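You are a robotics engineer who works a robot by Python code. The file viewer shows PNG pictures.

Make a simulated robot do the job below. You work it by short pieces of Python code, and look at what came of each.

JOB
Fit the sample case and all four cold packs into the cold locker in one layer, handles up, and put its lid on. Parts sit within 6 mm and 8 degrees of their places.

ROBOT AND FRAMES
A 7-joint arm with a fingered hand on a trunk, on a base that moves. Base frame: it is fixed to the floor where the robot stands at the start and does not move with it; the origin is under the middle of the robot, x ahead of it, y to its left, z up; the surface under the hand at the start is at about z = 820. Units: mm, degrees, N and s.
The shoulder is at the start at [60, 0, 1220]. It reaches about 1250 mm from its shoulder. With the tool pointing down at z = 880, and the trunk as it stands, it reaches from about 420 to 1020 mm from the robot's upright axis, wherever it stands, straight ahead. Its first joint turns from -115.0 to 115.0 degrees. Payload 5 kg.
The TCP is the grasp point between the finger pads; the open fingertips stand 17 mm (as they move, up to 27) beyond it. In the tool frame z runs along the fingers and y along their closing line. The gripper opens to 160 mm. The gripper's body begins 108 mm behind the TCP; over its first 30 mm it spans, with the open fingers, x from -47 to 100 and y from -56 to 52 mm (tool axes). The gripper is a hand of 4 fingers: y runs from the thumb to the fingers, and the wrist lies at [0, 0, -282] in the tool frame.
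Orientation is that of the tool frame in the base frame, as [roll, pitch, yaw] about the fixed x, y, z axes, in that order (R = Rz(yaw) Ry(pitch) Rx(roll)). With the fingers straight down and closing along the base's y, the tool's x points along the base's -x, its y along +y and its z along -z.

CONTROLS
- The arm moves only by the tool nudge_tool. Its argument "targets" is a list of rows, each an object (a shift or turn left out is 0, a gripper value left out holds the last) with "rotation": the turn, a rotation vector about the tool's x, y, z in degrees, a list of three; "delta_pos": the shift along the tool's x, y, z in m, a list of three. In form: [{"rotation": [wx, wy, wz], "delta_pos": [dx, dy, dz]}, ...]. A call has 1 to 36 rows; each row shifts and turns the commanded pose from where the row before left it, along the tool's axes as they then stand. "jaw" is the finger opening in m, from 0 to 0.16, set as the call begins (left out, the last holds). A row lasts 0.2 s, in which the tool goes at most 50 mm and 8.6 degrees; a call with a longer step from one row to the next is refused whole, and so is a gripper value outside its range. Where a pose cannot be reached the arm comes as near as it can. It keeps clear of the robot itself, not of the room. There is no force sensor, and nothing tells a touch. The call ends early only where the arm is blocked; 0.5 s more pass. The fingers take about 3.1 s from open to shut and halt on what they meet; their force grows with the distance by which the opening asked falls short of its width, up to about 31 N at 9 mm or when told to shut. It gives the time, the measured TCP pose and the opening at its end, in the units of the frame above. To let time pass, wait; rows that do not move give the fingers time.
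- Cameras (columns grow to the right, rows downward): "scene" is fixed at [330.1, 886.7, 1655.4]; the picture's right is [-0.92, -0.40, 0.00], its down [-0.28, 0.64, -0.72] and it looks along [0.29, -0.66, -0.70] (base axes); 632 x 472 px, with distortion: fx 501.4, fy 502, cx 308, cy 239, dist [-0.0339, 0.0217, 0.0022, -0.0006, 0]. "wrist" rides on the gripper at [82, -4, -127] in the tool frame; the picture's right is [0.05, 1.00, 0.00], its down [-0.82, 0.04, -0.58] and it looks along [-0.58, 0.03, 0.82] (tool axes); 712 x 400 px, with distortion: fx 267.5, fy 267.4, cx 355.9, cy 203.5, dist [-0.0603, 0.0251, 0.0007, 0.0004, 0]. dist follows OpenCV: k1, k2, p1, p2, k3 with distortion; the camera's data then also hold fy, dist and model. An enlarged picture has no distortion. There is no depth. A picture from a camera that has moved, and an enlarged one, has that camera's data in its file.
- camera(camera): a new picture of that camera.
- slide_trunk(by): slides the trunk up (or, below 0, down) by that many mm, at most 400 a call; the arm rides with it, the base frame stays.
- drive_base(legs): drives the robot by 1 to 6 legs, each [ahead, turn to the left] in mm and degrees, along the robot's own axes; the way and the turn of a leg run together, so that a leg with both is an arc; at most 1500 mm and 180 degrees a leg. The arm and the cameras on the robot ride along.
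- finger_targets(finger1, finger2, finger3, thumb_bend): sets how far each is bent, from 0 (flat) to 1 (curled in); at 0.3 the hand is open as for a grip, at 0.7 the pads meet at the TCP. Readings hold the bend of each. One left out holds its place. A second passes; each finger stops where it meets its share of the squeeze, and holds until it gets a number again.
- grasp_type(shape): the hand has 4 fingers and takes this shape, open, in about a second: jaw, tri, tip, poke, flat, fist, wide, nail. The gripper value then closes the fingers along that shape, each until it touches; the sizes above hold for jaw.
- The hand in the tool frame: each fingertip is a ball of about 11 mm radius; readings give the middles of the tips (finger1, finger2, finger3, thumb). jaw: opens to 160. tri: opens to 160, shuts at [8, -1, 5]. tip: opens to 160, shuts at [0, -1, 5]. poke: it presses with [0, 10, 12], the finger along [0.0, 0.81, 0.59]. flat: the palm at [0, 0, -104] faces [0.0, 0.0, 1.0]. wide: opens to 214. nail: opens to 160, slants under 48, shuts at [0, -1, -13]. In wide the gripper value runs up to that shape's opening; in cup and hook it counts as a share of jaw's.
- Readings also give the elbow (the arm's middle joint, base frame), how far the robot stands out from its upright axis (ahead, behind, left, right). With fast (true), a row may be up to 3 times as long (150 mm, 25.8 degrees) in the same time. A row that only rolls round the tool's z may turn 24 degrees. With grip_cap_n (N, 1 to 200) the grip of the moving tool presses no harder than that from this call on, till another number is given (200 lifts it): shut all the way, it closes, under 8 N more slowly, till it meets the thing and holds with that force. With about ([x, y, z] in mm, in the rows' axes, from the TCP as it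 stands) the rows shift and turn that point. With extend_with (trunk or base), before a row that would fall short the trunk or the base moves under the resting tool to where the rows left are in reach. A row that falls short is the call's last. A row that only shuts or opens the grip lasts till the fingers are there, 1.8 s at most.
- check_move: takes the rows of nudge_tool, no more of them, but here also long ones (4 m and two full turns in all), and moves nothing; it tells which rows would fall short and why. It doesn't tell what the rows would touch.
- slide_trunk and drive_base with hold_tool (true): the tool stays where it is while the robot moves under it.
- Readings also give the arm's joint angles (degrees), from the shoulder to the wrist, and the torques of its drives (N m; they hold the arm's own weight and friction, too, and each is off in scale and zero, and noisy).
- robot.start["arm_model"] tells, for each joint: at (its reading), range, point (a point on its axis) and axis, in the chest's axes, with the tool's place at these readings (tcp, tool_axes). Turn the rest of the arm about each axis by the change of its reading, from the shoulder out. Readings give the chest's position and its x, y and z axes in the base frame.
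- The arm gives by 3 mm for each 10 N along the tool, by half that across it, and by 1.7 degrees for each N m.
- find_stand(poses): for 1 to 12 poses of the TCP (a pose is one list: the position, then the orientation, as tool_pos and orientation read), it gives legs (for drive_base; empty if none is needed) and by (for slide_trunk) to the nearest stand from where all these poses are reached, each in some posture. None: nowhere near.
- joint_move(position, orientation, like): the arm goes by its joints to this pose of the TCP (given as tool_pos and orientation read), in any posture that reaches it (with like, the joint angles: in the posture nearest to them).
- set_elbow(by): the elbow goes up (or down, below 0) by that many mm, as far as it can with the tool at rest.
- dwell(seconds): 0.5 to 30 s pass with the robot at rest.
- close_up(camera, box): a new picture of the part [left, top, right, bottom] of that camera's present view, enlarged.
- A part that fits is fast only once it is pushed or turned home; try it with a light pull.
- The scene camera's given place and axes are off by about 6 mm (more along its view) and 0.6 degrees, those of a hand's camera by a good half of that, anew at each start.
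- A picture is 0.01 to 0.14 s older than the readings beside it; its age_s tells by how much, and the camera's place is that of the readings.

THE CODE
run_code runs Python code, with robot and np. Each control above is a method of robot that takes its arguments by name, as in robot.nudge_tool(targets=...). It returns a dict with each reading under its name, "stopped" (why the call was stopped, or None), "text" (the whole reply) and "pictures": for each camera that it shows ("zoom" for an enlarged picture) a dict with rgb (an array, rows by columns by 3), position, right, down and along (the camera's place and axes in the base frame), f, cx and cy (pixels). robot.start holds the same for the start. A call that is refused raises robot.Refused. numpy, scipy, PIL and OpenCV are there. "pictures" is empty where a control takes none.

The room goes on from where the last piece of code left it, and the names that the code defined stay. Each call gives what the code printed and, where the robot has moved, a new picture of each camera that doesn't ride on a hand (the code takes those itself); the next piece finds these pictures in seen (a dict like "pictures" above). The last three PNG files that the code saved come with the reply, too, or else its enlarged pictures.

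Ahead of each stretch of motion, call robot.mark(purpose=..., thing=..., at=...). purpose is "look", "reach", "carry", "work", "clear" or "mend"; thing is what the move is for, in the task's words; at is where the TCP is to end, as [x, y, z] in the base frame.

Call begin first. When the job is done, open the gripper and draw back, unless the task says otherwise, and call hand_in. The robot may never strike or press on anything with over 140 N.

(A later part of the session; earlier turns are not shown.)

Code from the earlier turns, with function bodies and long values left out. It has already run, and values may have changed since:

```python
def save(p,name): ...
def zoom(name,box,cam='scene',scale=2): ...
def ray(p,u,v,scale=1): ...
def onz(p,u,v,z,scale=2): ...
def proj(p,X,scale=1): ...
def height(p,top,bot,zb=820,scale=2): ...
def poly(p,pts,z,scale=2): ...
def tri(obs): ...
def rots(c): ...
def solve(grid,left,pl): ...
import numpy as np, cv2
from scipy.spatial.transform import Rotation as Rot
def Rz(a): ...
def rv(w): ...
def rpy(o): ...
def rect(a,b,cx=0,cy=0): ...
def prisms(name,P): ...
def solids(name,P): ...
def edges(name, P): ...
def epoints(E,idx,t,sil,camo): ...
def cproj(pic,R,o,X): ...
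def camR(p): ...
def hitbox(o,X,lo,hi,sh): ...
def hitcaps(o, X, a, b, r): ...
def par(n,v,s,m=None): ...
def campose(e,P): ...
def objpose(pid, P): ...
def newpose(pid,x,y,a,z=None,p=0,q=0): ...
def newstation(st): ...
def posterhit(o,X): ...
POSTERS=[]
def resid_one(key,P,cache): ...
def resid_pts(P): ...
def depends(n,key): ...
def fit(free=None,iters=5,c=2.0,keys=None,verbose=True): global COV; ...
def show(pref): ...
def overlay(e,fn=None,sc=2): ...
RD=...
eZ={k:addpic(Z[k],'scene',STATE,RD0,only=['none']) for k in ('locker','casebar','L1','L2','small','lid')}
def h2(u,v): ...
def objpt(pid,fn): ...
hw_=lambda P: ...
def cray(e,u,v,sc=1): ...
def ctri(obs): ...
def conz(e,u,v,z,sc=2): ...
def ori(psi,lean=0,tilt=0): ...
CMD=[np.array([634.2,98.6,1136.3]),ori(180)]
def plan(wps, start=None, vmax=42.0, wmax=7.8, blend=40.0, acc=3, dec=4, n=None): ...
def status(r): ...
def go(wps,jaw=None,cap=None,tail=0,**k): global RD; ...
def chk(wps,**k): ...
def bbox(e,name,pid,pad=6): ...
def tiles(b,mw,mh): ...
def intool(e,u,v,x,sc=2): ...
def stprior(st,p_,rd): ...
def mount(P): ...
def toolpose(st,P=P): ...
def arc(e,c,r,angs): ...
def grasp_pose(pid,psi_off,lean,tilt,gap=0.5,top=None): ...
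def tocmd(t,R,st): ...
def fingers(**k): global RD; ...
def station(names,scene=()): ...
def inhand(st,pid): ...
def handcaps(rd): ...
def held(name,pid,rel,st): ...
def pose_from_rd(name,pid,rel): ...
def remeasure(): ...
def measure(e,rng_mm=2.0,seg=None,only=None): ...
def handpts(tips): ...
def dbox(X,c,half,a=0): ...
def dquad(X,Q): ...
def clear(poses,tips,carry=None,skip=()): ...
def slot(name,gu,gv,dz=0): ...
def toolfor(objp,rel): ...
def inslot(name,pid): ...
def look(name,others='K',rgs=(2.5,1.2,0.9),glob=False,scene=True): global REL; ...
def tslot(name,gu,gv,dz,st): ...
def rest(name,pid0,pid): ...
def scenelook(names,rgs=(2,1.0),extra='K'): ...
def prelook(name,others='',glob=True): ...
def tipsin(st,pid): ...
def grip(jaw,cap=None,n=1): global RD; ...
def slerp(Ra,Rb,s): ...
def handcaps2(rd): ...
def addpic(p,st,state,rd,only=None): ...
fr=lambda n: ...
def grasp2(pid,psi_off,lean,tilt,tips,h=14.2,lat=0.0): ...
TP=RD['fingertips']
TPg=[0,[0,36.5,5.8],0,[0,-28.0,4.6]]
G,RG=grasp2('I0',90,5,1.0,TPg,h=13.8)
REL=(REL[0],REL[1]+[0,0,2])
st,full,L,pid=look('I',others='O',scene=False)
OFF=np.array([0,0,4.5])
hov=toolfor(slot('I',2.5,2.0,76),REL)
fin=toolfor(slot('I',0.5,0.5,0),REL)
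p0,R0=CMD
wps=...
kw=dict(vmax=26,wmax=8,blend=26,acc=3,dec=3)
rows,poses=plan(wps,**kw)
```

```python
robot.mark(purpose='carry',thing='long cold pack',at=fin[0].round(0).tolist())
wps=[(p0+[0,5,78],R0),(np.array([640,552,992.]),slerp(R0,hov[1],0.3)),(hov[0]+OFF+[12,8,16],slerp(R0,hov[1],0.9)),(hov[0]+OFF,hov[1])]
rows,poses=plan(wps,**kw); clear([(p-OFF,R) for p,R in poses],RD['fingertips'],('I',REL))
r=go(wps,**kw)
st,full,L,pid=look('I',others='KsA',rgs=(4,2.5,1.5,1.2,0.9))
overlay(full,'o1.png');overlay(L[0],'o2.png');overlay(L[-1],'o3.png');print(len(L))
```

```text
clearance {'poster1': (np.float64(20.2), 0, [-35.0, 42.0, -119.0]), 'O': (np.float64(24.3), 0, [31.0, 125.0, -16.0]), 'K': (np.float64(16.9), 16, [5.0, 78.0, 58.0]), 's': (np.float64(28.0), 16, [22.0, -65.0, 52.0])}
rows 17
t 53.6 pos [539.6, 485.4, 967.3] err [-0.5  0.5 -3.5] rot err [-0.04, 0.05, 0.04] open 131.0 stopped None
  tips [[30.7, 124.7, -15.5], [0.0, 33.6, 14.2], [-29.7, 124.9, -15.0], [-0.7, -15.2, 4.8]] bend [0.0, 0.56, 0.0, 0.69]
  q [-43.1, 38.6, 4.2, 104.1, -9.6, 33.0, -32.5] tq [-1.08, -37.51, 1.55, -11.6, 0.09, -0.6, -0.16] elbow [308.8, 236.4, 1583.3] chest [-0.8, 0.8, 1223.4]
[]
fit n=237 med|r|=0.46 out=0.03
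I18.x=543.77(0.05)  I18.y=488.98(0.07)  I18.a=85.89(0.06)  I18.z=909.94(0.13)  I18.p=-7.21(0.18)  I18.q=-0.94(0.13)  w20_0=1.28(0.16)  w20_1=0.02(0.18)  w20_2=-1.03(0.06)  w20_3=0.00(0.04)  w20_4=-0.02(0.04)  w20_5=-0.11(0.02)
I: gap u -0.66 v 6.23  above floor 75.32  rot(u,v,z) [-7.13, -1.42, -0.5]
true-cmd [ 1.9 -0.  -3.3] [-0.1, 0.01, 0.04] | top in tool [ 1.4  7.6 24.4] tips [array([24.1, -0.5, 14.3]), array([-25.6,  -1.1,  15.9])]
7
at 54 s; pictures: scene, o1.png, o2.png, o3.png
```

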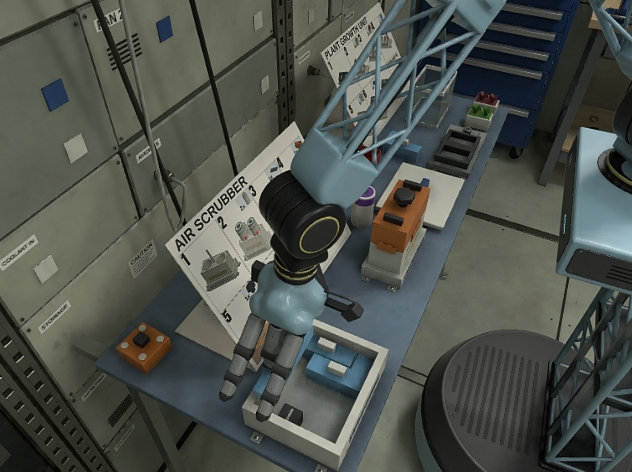

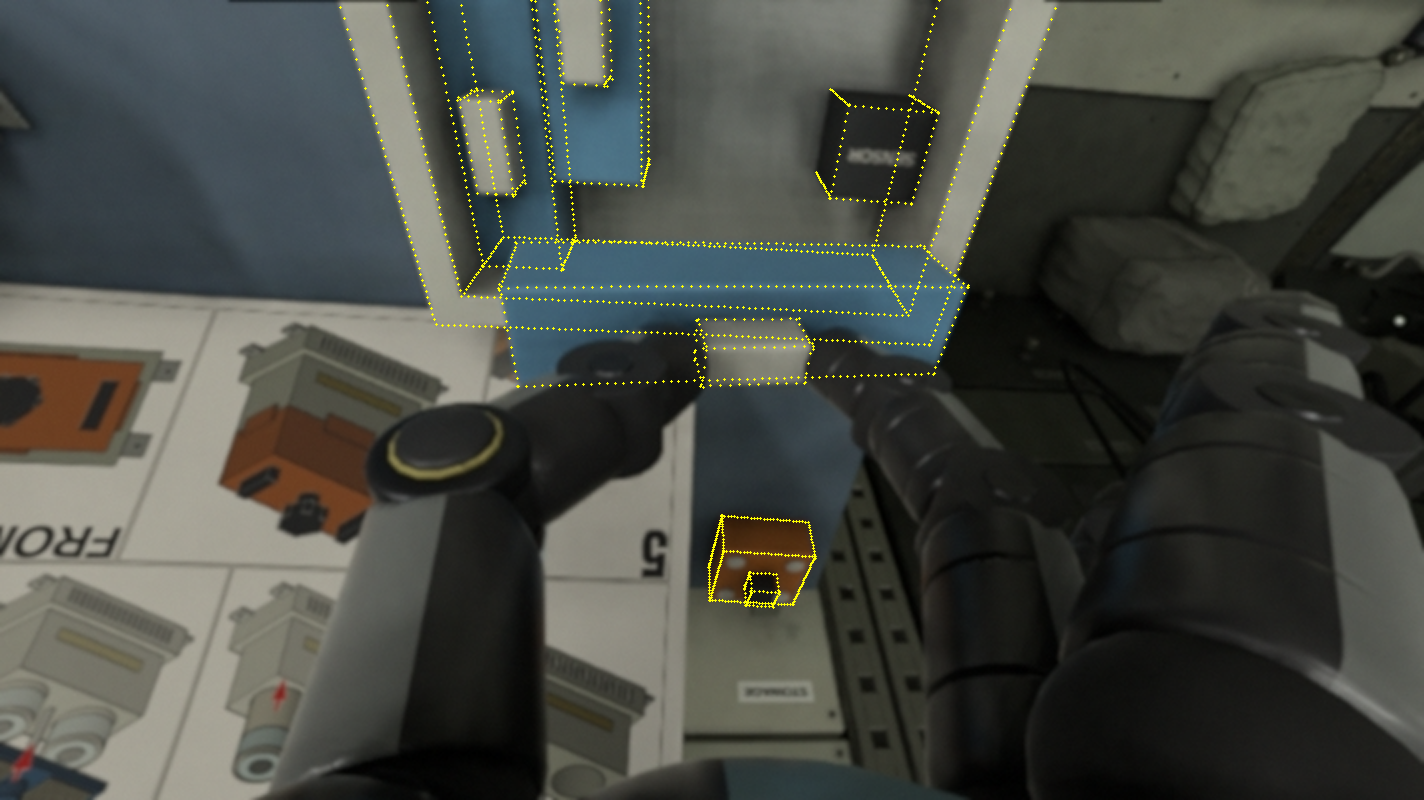

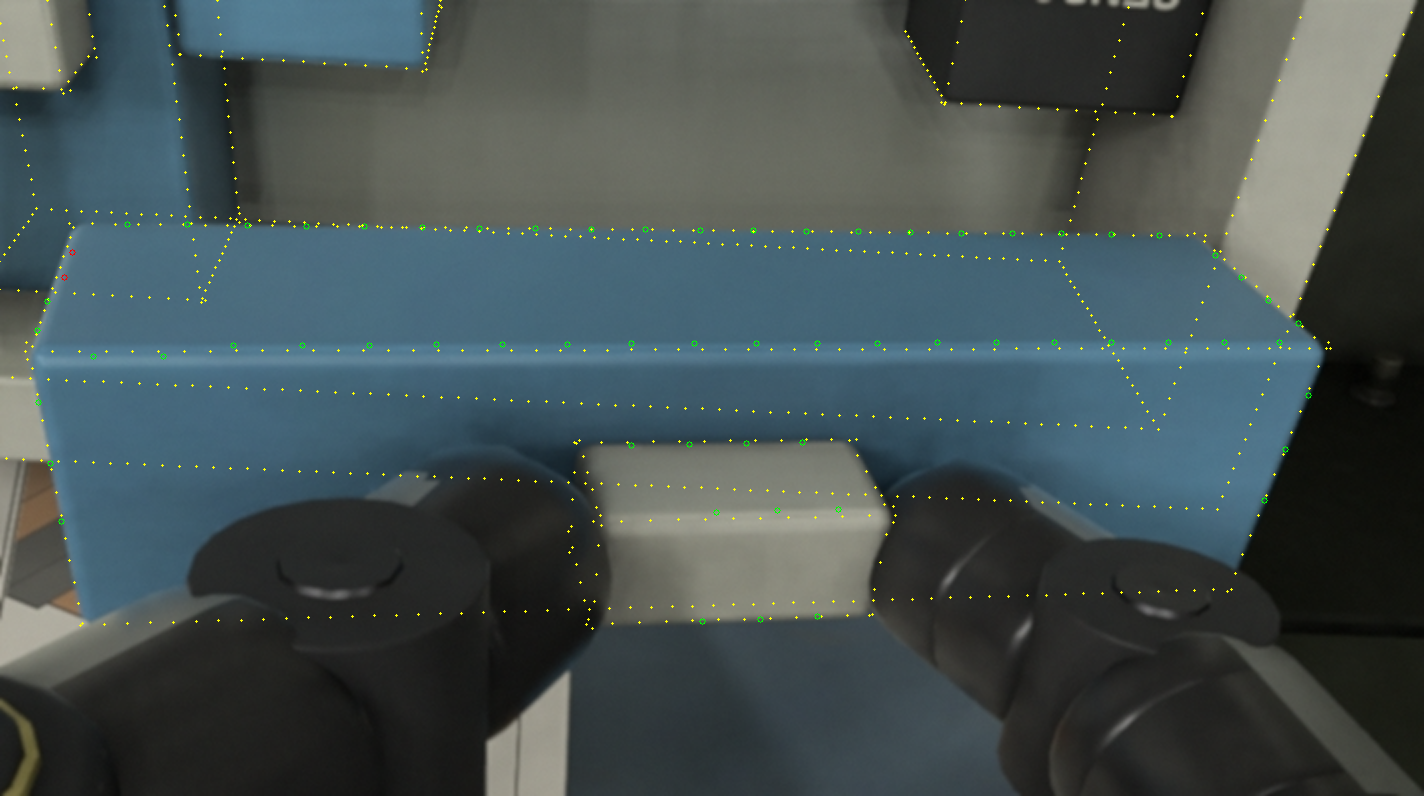

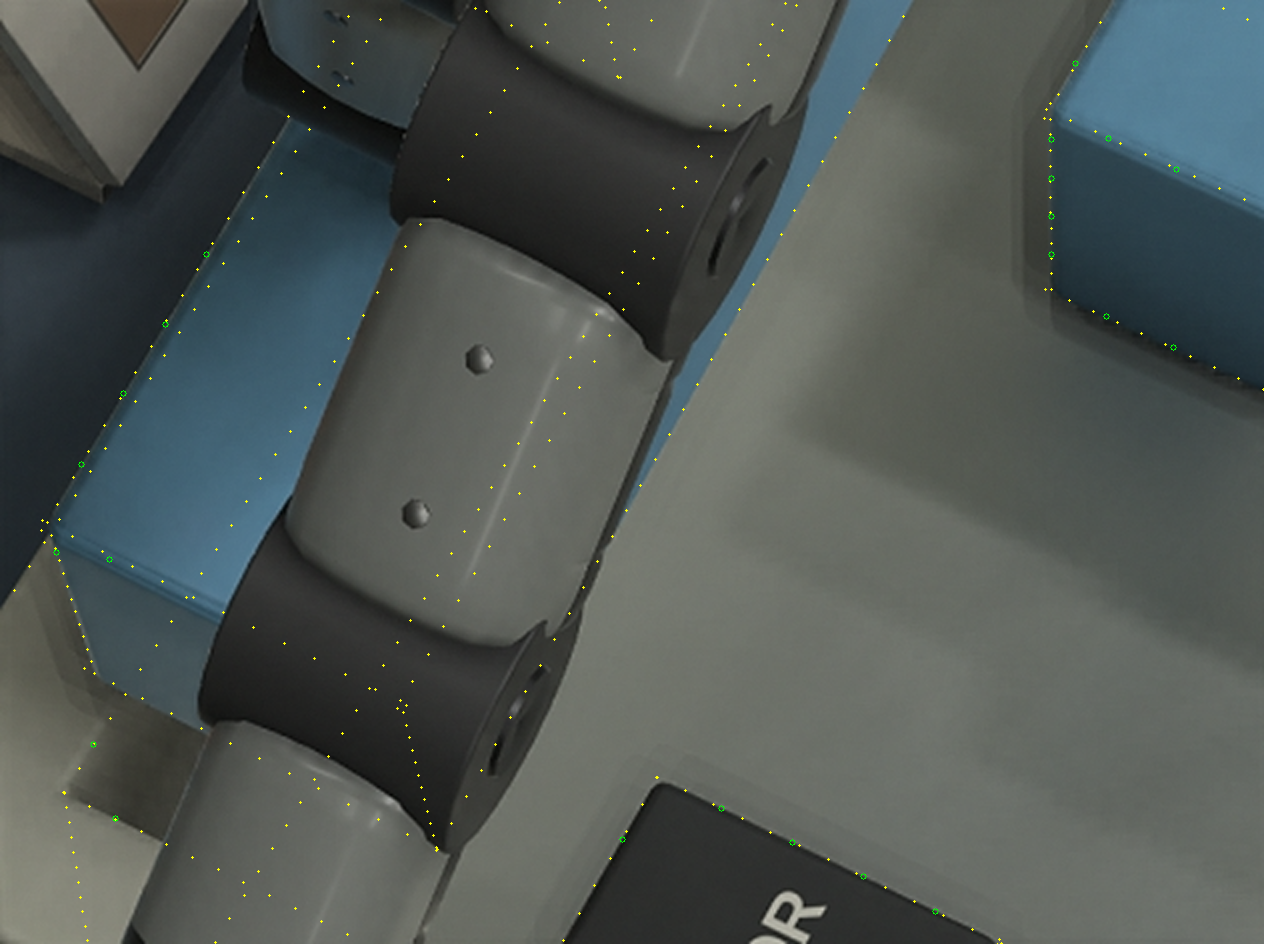

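```python
fin=toolfor(slot('I',0.5,0.5,0),REL); clear([fin],RD['fingertips'],None,skip='I')
wps=[tslot('I',3.5,4.5,72,st),tslot('I',3.2,3.8,54,st),tslot('I',1.4,1.8,39,st)]
r=go(wps,vmax=9,wmax=3.5,blend=4,acc=2,dec=3)
st,full,L,pid=look('I',others='KsA',rgs=(2.5,1.5,1.2,0.9))
overlay(full,'o1.png');overlay(L[0],'o2.png');None
```

```text
clearance {'A': (np.float64(16.4), 0, [-1.0, -15.0, 5.0]), 'K': (np.float64(3.8), 0, [-1.0, -15.0, 5.0]), 's': (np.float64(31.7), 0, [-1.0, -44.0, -36.0])}
rows 8
t 55.4 pos [538.6, 483.1, 927.7] err [-0.8  0.9 -5.8] rot err [-0.02, -0.27, -0.0] open 131.0 stopped None
  tips [[30.7, 124.7, -15.5], [0.0, 33.6, 14.2], [-29.7, 124.9, -15.0], [-0.7, -15.2, 4.8]] bend [0.0, 0.56, 0.0, 0.69]
  q [-36.7, 40.8, 9.2, 108.1, -6.6, 22.2, -37.6] tq [-1.02, -37.17, 2.7, -10.28, 0.06, -0.75, -0.17] elbow [343.6, 222.0, 1568.7] chest [-0.7, 0.7, 1223.4]
[]
fit n=253 med|r|=0.49 out=0.06
I19.x=540.40(0.05)  I19.y=493.88(0.05)  I19.a=86.14(0.06)  I19.z=871.88(0.12)  I19.p=-0.45(0.16)  I19.q=-0.61(0.13)  w21_0=0.80(0.13)  w21_1=0.49(0.14)  w21_2=1.05(0.06)  w21_3=-0.04(0.04)  w21_4=-0.09(0.04)  w21_5=-0.06(0.02)
I: gap u 3.02 v 1.56  above floor 37.25  rot(u,v,z) [-0.41, -0.64, -0.25]
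true-cmd [-0.1  0.5 -5.1] [-0.01, -0.09, -0.09] | top in tool [ 1.5  7.6 24.4] tips [array([23.9, -0.7, 14.5]), array([-25.8,  -1.5,  15.6])]
at 55 s; pictures: scene, o1.png, o2.png
```

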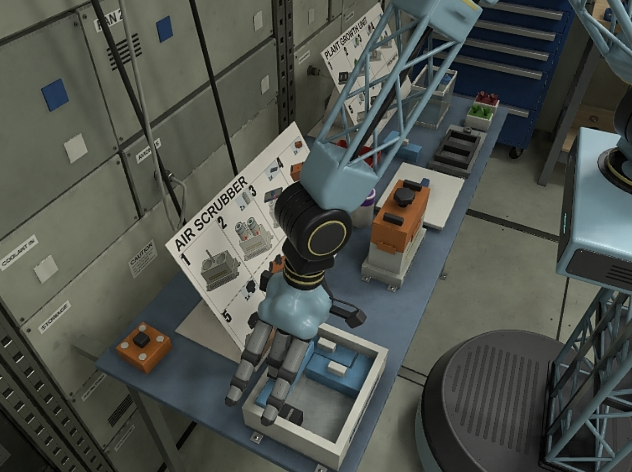

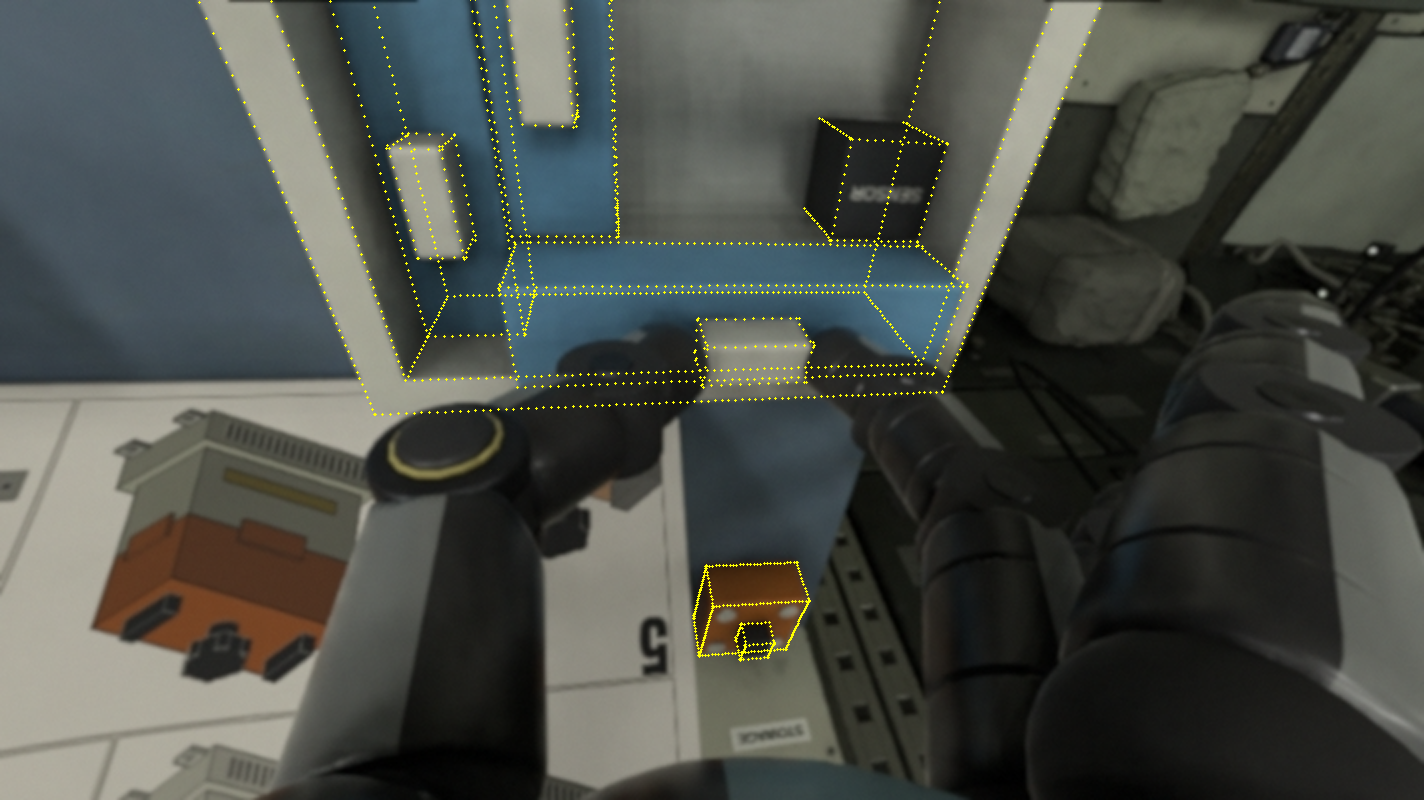

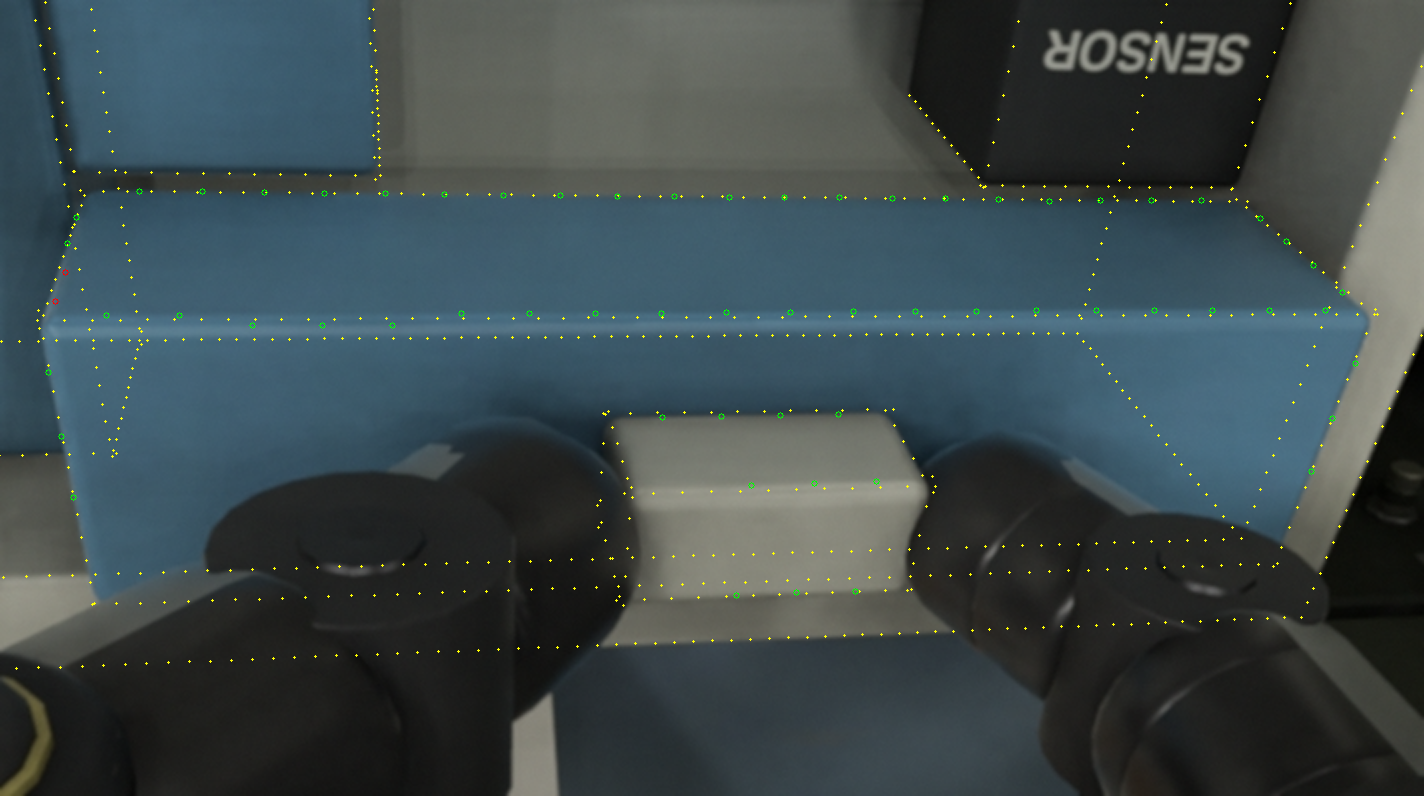

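```python
r=go([tslot('I',0.6,1.6,37.5,st),tslot('I',0.6,1.6,30,st),tslot('I',0.7,1.0,3,st)],vmax=6,blend=1.5,acc=3,dec=2)
st,full,L,pid=look('I',others='KsA',rgs=(2.5,1.5,1.2,0.9))
overlay(full,'o1.png');overlay(L[0],'o2.png');None
```

```text
rows 9
t 57.7 pos [543.4, 483.1, 893.9] err [ 1.   0.9 -5.3] rot err [-0.22, -0.19, 0.26] open 131.0 stopped None
  tips [[30.7, 124.7, -15.5], [0.0, 33.6, 14.2], [-29.7, 124.9, -15.0], [-0.7, -15.2, 4.8]] bend [0.0, 0.57, 0.0, 0.69]
  q [-35.9, 44.3, 9.6, 107.0, -7.0, 20.2, -38.5] tq [-1.0, -38.39, 3.01, -9.97, 0.06, -0.98, -0.18] elbow [361.0, 227.4, 1545.3] chest [-0.9, 0.8, 1223.4]
[]
fit n=243 med|r|=0.53 out=0.05
I20.x=542.59(0.07)  I20.y=494.73(0.08)  I20.a=86.51(0.11)  I20.z=837.62(0.17)  I20.p=-0.19(0.22)  I20.q=1.23(0.15)  w22_0=0.55(0.11)  w22_1=-0.19(0.11)  w22_2=0.71(0.05)  w22_3=0.06(0.03)  w22_4=-0.02(0.04)  w22_5=-0.04(0.02)
I: gap u 0.88 v 0.57  above floor 2.99  rot(u,v,z) [-0.27, 1.21, 0.13]
true-cmd [ 0.8  1.2 -5.1] [-0.24, -0.08, 0.2] | top in tool [ 1.8  7.6 24.4] tips [array([24. , -0.6, 14.6]), array([-25.7,  -1.4,  15.7])]
at 58 s; pictures: scene, o1.png, o2.png
```

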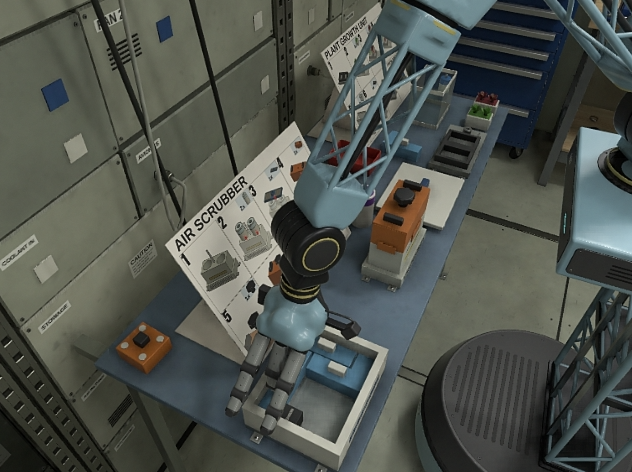

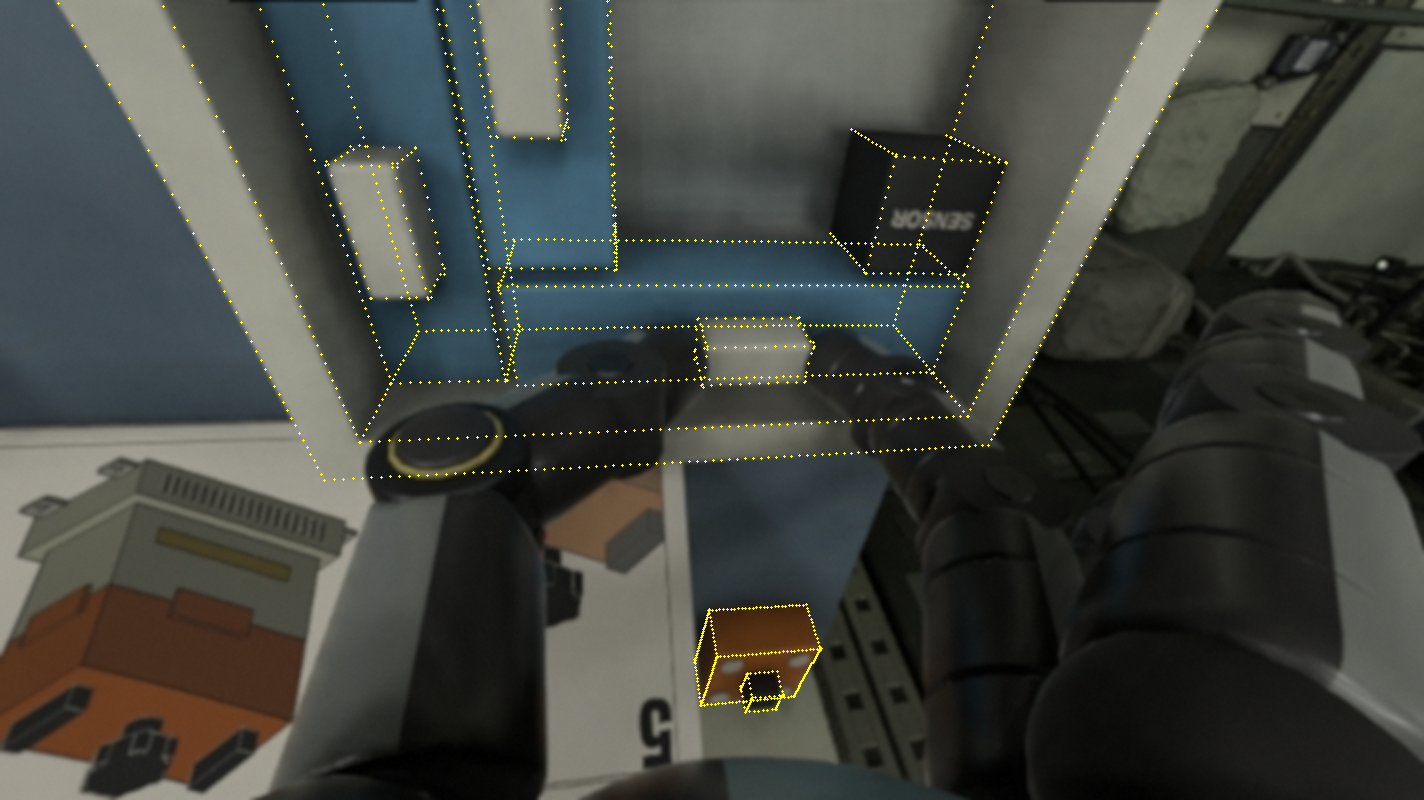

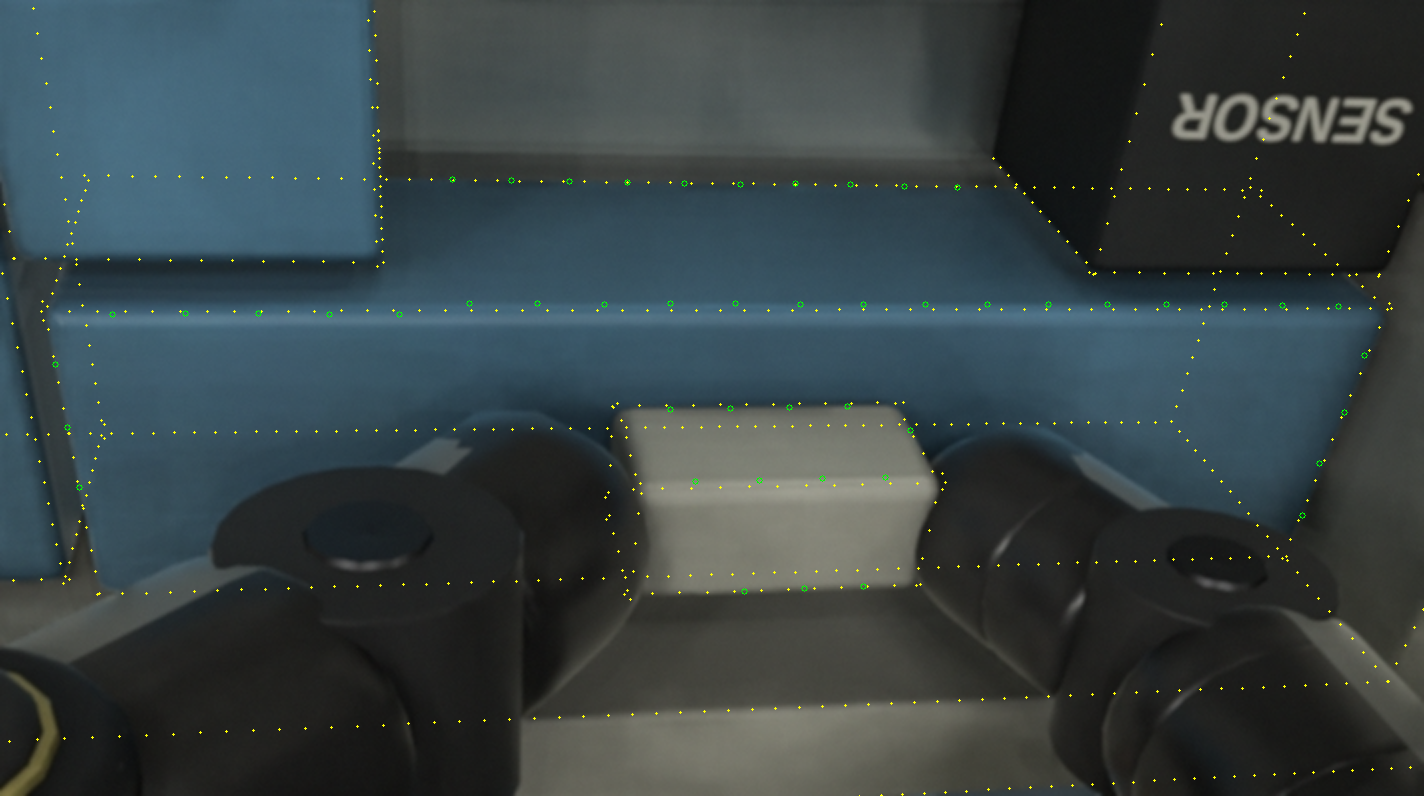

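```python
r=go([(CMD[0]+[0,0,-3.3],CMD[1])],n=2)
robot.mark(purpose='clear',thing='long cold pack',at=[540,480,990])
r=fingers(finger2=0.55,thumb_bend=0.635)
def placed(name,pid,others):
    rest(name,pid,name+'in'); st,full,L=station(name+others+'K',scene=name)
    for rg in (2.5,1.5,1):
        for e in L: measure(e,rg,seg=7)
        fit(free=lambda n:n.startswith(tuple(q+'in.' for q in name+others)+(st+'_',)),verbose=rg==1)
    for q in name+others: inslot(q,q+'in')
    tipsin(st,name+'in'); return st,full,L
st,full,L=placed('I',pid,'sA'); overlay(L[0],'o1.png')
TP=RD['fingertips']; TPB=[[30,96,3],TP[1],[-30,96,3],TP[3]]
G,RG=grasp2('B0',90,0,1.0,TP); print(G); clear([(G,RG)],TPB,skip='B'); clear([(G+[0,0,35],RG)],TP,skip='B')
OFF=np.array([0,0,4.5]); p0,R0=CMD
wps=[(p0+[-3,0,62],R0),(np.array([530,380,1040.]),slerp(R0,RG,0.15)),(np.array([520,80,1072.]),slerp(R0,RG,0.55)),(np.array([535,-200,1030.]),slerp(R0,RG,0.95)),(G+[0,0,80]+OFF,RG),(G+[0,0,40]+OFF,RG)]
kw=dict(vmax=46,blend=50,acc=4,dec=4)
rows,poses=plan(wps,**kw); print(len(rows)); clear([(p-OFF,R) for p,R in poses[2:]],TP); print([ (p-p0).round(0) for p,R in poses[:4]]); chk(wps,**kw)
```

```text
rows 2
t 58.3 pos [543.1, 482.8, 891.7] err [ 0.7  0.6 -4.2] rot err [-0.22, -0.19, 0.26] open 131.0 stopped None
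  tips [[30.7, 124.7, -15.5], [0.0, 33.6, 14.2], [-29.7, 124.9, -15.0], [-0.7, -15.2, 4.8]] bend [0.0, 0.57, 0.0, 0.69]
  q [-35.8, 44.6, 9.6, 107.0, -7.1, 19.9, -38.5] tq [-0.54, -37.53, 2.4, -9.77, -0.01, -0.88, -0.16] elbow [364.0, 229.5, 1546.5] chest [-1.1, 0.7, 1223.4]
[]
t 59.6 pos [543.1, 482.2, 892.3] err [ 0.7 -0.  -3.6] rot err [-0.22, -0.19, 0.26] open 140.2 stopped None
  tips [[30.7, 124.7, -15.5], [-0.5, 40.6, 6.9], [-29.7, 124.9, -15.0], [0.1, -26.7, 4.7]] bend [0.0, 0.55, 0.0, 0.64]
  q [-35.8, 44.5, 9.6, 107.0, -7.1, 20.0, -38.5] tq [-1.34, -36.14, 3.01, -9.26, 0.15, -0.58, -0.17] elbow [362.6, 227.2, 1548.7] chest [-1.0, 0.6, 1223.4]
fit n=710 med|r|=0.43 out=0.04
I: gap u 0.17 v 1.82  above floor 0.00  rot(u,v,z) [0.0, 0.0, 0.11]
s: gap u 0.14 v 0.42  above floor 0.00  rot(u,v,z) [0.0, 0.0, -0.07]
A: gap u 1.04 v 0.27  above floor 0.00  rot(u,v,z) [0.0, 0.0, 0.04]
tips in part frame [array([30.6, -1.2, 23.6]), array([-36.2,  -1.4,  14.9])]
[ 549.4 -309.8  873.5]
clearance {'poster2': (np.float64(9.9), 0, [30.0, 96.0, 3.0]), 'tray': (np.float64(22.9), 0, [30.0, 96.0, 3.0]), 'growth': (np.float64(28.4), 0, [0.0, -46.0, -30.0])}
clearance {'poster2': (np.float64(12.0), 0, [31.0, 125.0, -16.0])}
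25
clearance {'K': (np.float64(33.0), 0, [0.0, -27.0, 5.0]), 'knob': (np.float64(36.9), 9, [0.0, -27.0, 5.0]), 'poster2': (np.float64(14.5), 22, [31.0, 125.0, -16.0]), 'B': (np.float64(28.5), 22, [0.0, -27.0, 5.0])}
[array([-0.,  0.,  8.]), array([-1.,  0., 27.]), array([-3., -8., 53.]), array([ -6., -29.,  84.])]
25 every row is in reach
fingertips at the last pose, as now bent (base frame): [[679.0, -294.0, 930.0], [593.0, -314.0, 907.0], [672.0, -354.0, 930.0], [526.0, -306.0, 908.0]]
at 60 s; pictures: scene, o1.png
```

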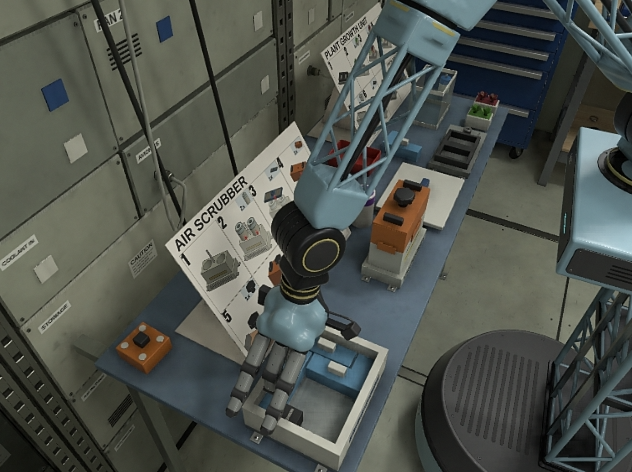

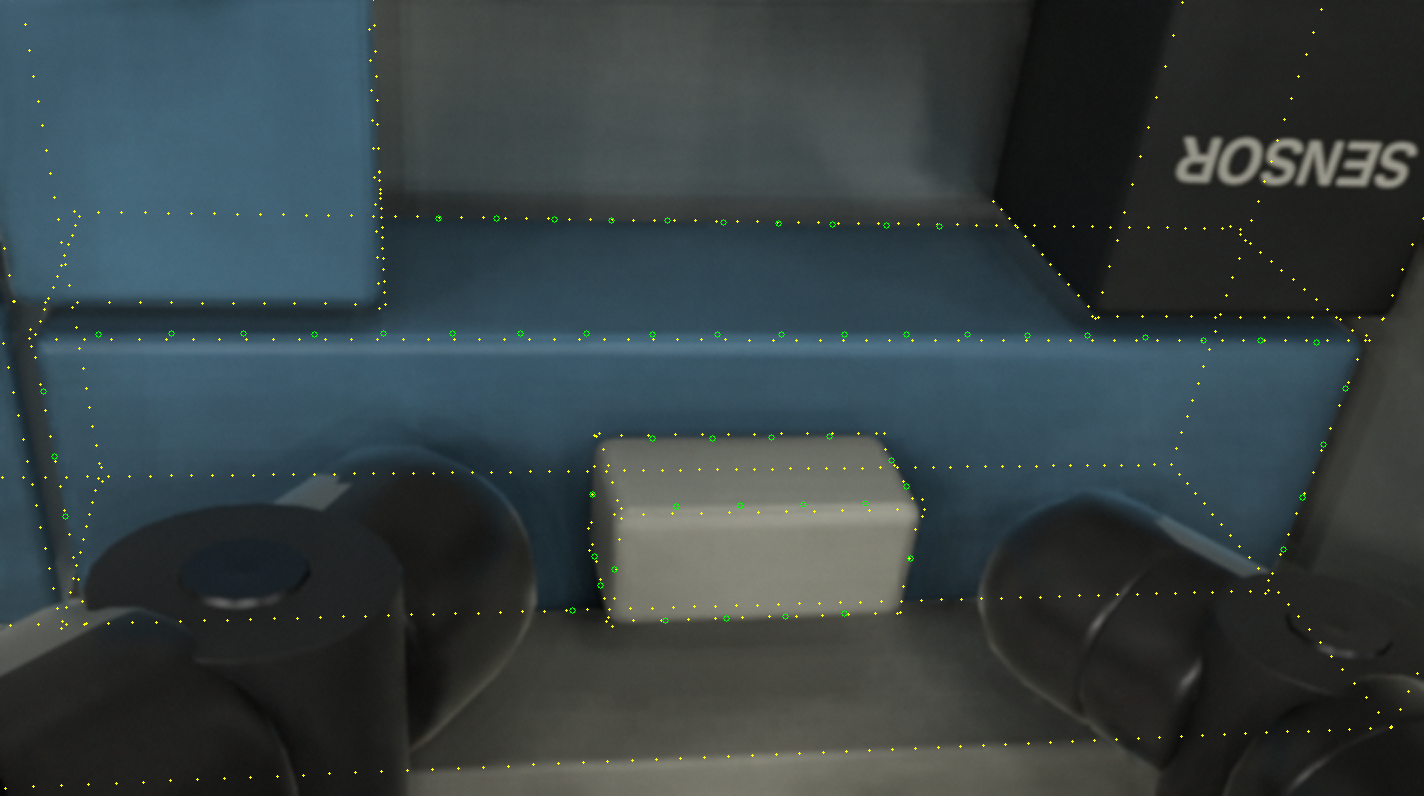

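```python
wps=[(p0+[-3,0,66],R0),(np.array([530,380,1040.]),slerp(R0,RG,0.15)),(np.array([520,80,1072.]),slerp(R0,RG,0.55)),(np.array([532,-200,1035.]),slerp(R0,RG,0.95)),(G+[0,0,90]+OFF,RG),(G+[0,0,55]+OFF,RG)]
rows,poses=plan(wps,**kw); clear([(p-OFF,R) for p,R in poses[2:]],TP)
robot.mark(purpose='reach',thing='far L-shaped cold pack',at=G.round(0).tolist())
r=go(wps,**kw)
st,full,L=prelook('B','D'); overlay(full,'o1.png');overlay(L[0],'o2.png');None
```

```text
clearance {'K': (np.float64(33.1), 0, [0.0, -27.0, 5.0]), 'knob': (np.float64(36.6), 9, [0.0, -27.0, 5.0]), 'poster2': (np.float64(21.9), 22, [31.0, 125.0, -16.0])}
rows 25
t 65.0 pos [551.0, -307.7, 929.9] err [ 1.6  2.1 -3.1] rot err [0.21, 0.08, 0.33] open 141.5 stopped None
  tips [[30.7, 124.7, -15.5], [-0.4, 40.6, 6.9], [-29.7, 124.9, -15.0], [-0.2, -27.6, 3.7]] bend [0.0, 0.55, 0.0, 0.63]
  q [21.6, 36.6, -13.0, 117.1, 18.1, 27.5, -41.4] tq [-0.45, -32.86, -1.78, -8.27, 0.15, -0.35, -0.26] elbow [364.8, -131.5, 1594.8] chest [-0.9, 0.3, 1223.5]
[]
fit n=4984 med|r|=0.36 out=0.01
zt=819.83(1.11)  wc0=-2.67(0.14)  wc1=1.28(0.72)  wc2=4.52(0.86)  wc3=0.29(0.02)  wc4=-0.04(0.03)  wc5=-0.57(0.03)  B0.x=557.82(0.33)  B0.y=-310.39(0.35)  B0.a=-6.90(0.06)  w24_0=-0.35(0.38)  w24_1=0.21(0.38)  w24_2=0.30(0.17)  w24_3=-0.05(0.06)  w24_4=0.03(0.05)  w24_5=0.03(0.03)
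true [ 550.6 -307.9  930.6] true-cmd [ 1.2  1.9 -2.4] [0.25, 0.12, 0.25]
at 65 s; pictures: scene, o1.png, o2.png
```

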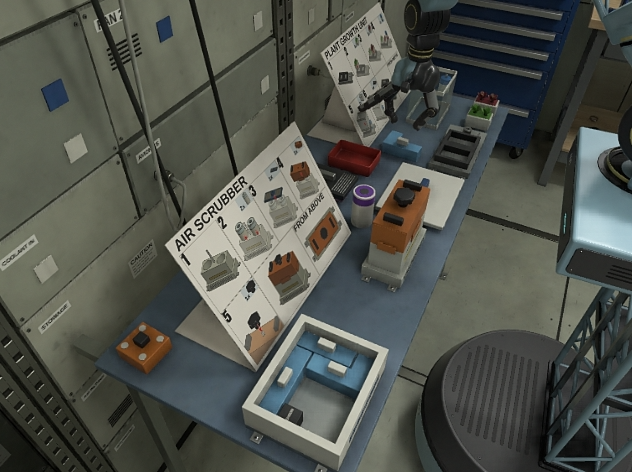

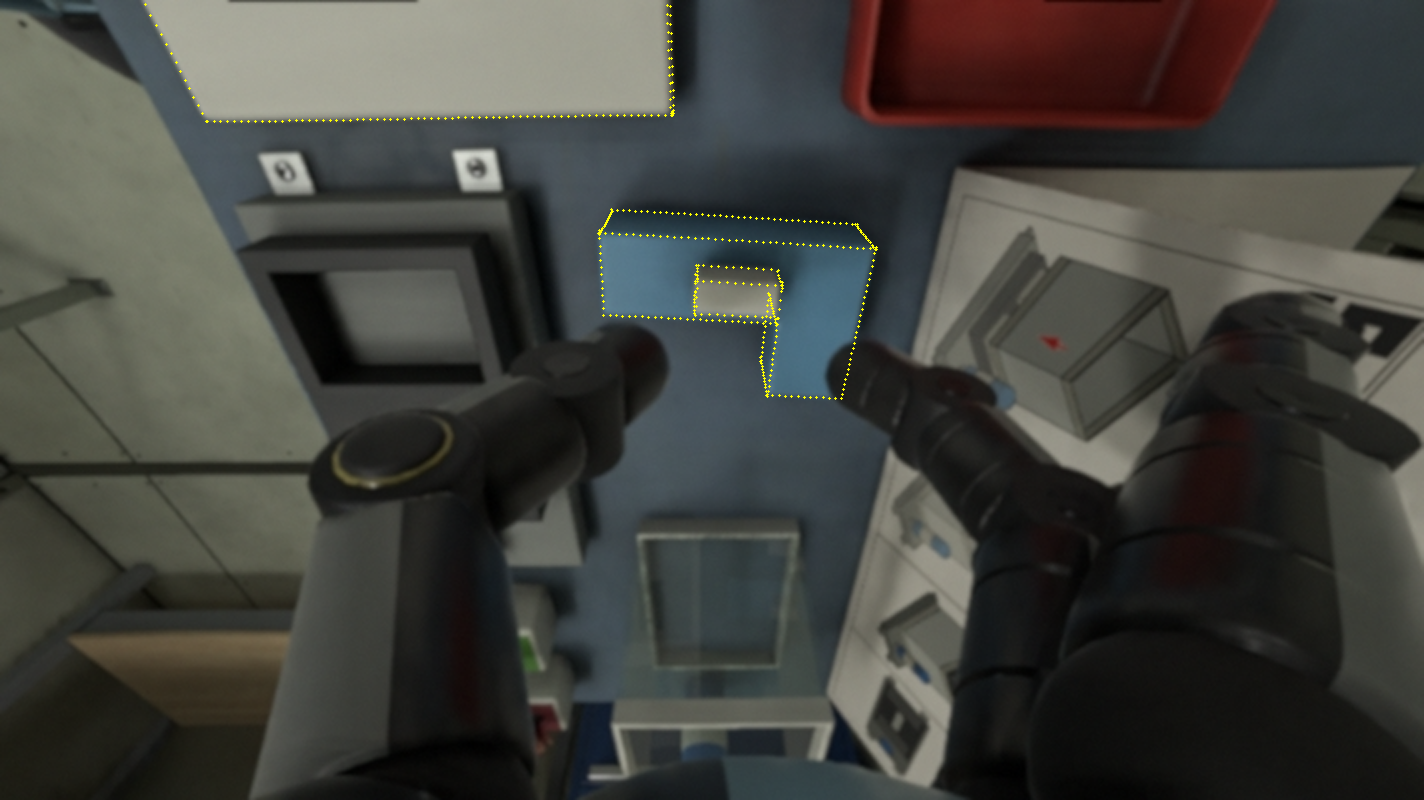

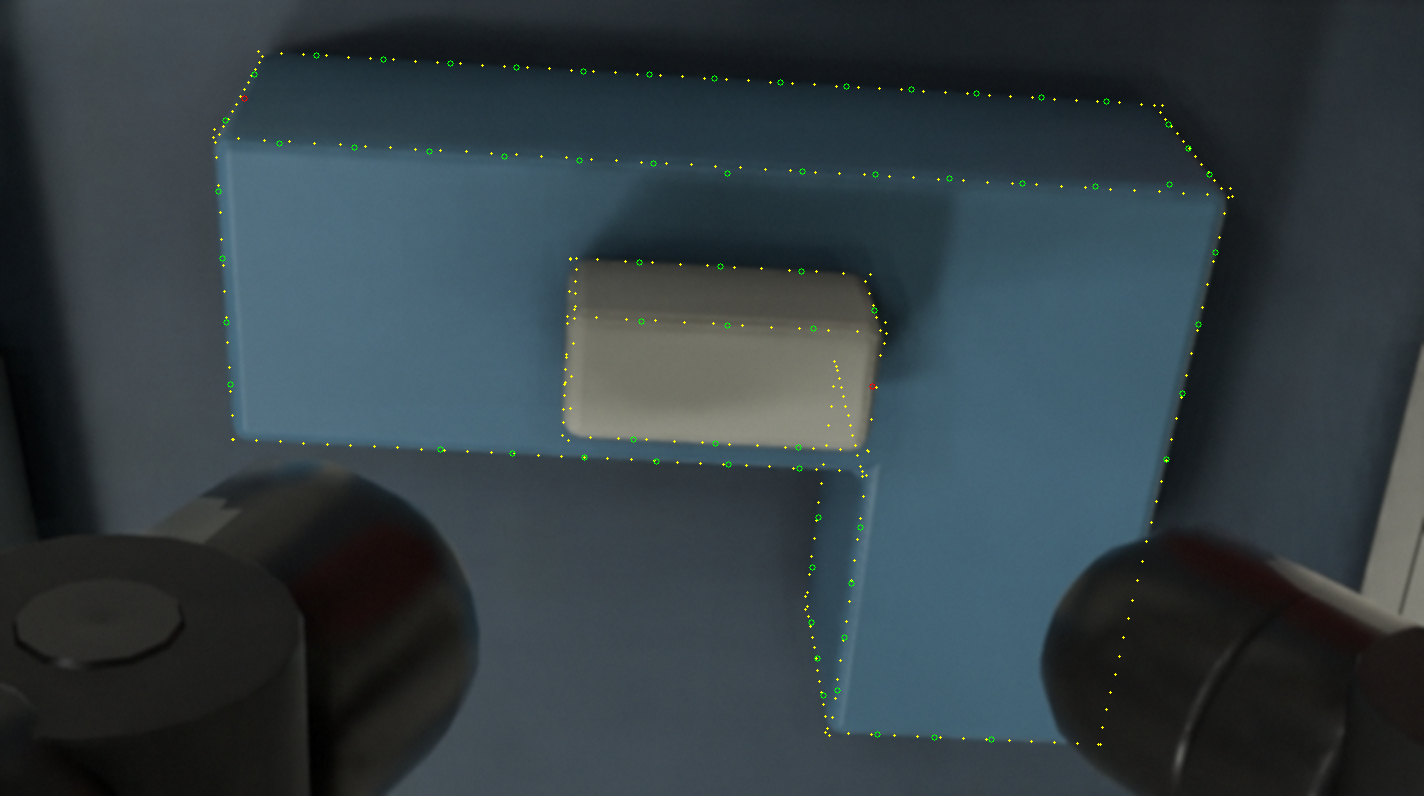

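```python
a=conz(full,957,169,824); b=conz(full,828,695,824); print(a,b, ctri([(full,1051,342,2),(eZ['L2'],119,170,2)]))
d=(b-a)/np.linalg.norm(b-a); n=np.array([-d[1],d[0],0]); up=n*151+[0,0,264]
POSTERS[1]=np.array([a,a+d*423,a+d*423+up,a+up])
X=ctri([(full,1051,342,2),(eZ['L2'],119,170,2)])[0]; print('arrow off plane',dquad(X[None],POSTERS[1]))
r=fingers(finger1=0.26,finger3=0.26)
TPg=[0,[0,37.5,6.2],0,[0,-28.0,4.4]]
G,RG=grasp2('B0',90,0,1.0,TPg,h=13.9,lat=-1.0); clear([(G+[0,0,z],RG) for z in (0,20,40)],RD['fingertips'],skip='B')
```

```text
[ 651.4 -278.1  824. ] [ 625.9 -700.6  824. ] (array([ 677.7, -331.7,  877.4]), [0.5, 0.5])
arrow off plane [-1.1]
t 65.9 pos [550.9, -307.6, 930.1] err [ 1.5  2.2 -2.9] rot err [0.2, -0.02, 0.33] open 122.8 stopped None
  tips [[29.8, 106.3, -1.6], [-0.4, 40.6, 6.9], [-30.2, 107.3, -0.7], [-0.2, -27.6, 3.7]] bend [0.15, 0.55, 0.15, 0.63]
  q [21.6, 36.5, -13.0, 117.1, 18.2, 27.4, -41.4] tq [-0.64, -32.23, -1.78, -8.34, 0.12, -0.35, -0.23] elbow [364.8, -131.5, 1594.8] chest [-1.0, 0.3, 1223.5]
clearance {'poster2': (np.float64(3.5), 0, [30.0, 106.0, -2.0]), 'tray': (np.float64(25.5), 0, [30.0, 106.0, -2.0]), 'growth': (np.float64(29.2), 0, [-0.0, -46.0, -30.0])}
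at 66 s; pictures: scene
```

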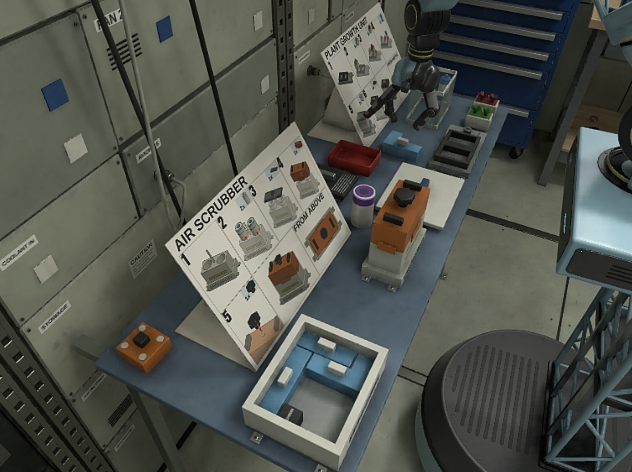

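```python
r=go([tocmd(G,RG,st)],vmax=16,acc=2,dec=4)
st,full,L=prelook('B','',glob=False); tipsin(st,'B0'); overlay(L[0],'o1.png'); Rt,tt=toolpose(st); clear([(tt,Rt)],RD['fingertips'],skip='B')
```

```text
rows 7
t 67.8 pos [553.0, -311.7, 872.9] err [ 2.3  0.9 -1.7] rot err [0.18, 0.33, 0.15] open 121.8 stopped None
  tips [[29.8, 106.3, -1.6], [-0.4, 40.6, 6.9], [-30.2, 107.3, -0.7], [0.5, -26.1, 4.3]] bend [0.15, 0.55, 0.15, 0.63]
  q [23.7, 42.6, -10.5, 116.0, 19.4, 22.3, -42.5] tq [-1.12, -29.86, -1.34, -7.08, 0.06, -0.78, -0.19] elbow [395.1, -156.3, 1557.4] chest [0.1, 0.1, 1223.3]
[]
fit n=253 med|r|=0.37 out=0.02
zt=819.83(0.00)  wc0=-2.67(0.00)  wc1=1.28(0.00)  wc2=4.52(0.00)  wc3=0.29(0.00)  wc4=-0.04(0.00)  wc5=-0.57(0.00)  B0.x=557.82(0.03)  B0.y=-310.40(0.03)  B0.a=-6.83(0.05)  w25_0=-0.37(0.20)  w25_1=-0.30(0.17)  w25_2=0.60(0.15)  w25_3=0.01(0.06)  w25_4=0.02(0.06)  w25_5=-0.12(0.06)
true [ 552.4 -311.1  872.9] true-cmd [ 1.7  1.5 -1.7] [0.14, 0.37, 0.09]
tips in part frame [array([35.4, -1.9, 13.1]), array([-31.4,  -0.7,  14.8])]
clearance {'poster2': (np.float64(3.1), 0, [30.0, 106.0, -2.0]), 'tray': (np.float64(26.2), 0, [30.0, 106.0, -2.0]), 'growth': (np.float64(31.0), 0, [0.0, -50.0, -36.0])}
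at 68 s; pictures: scene, o1.png
```

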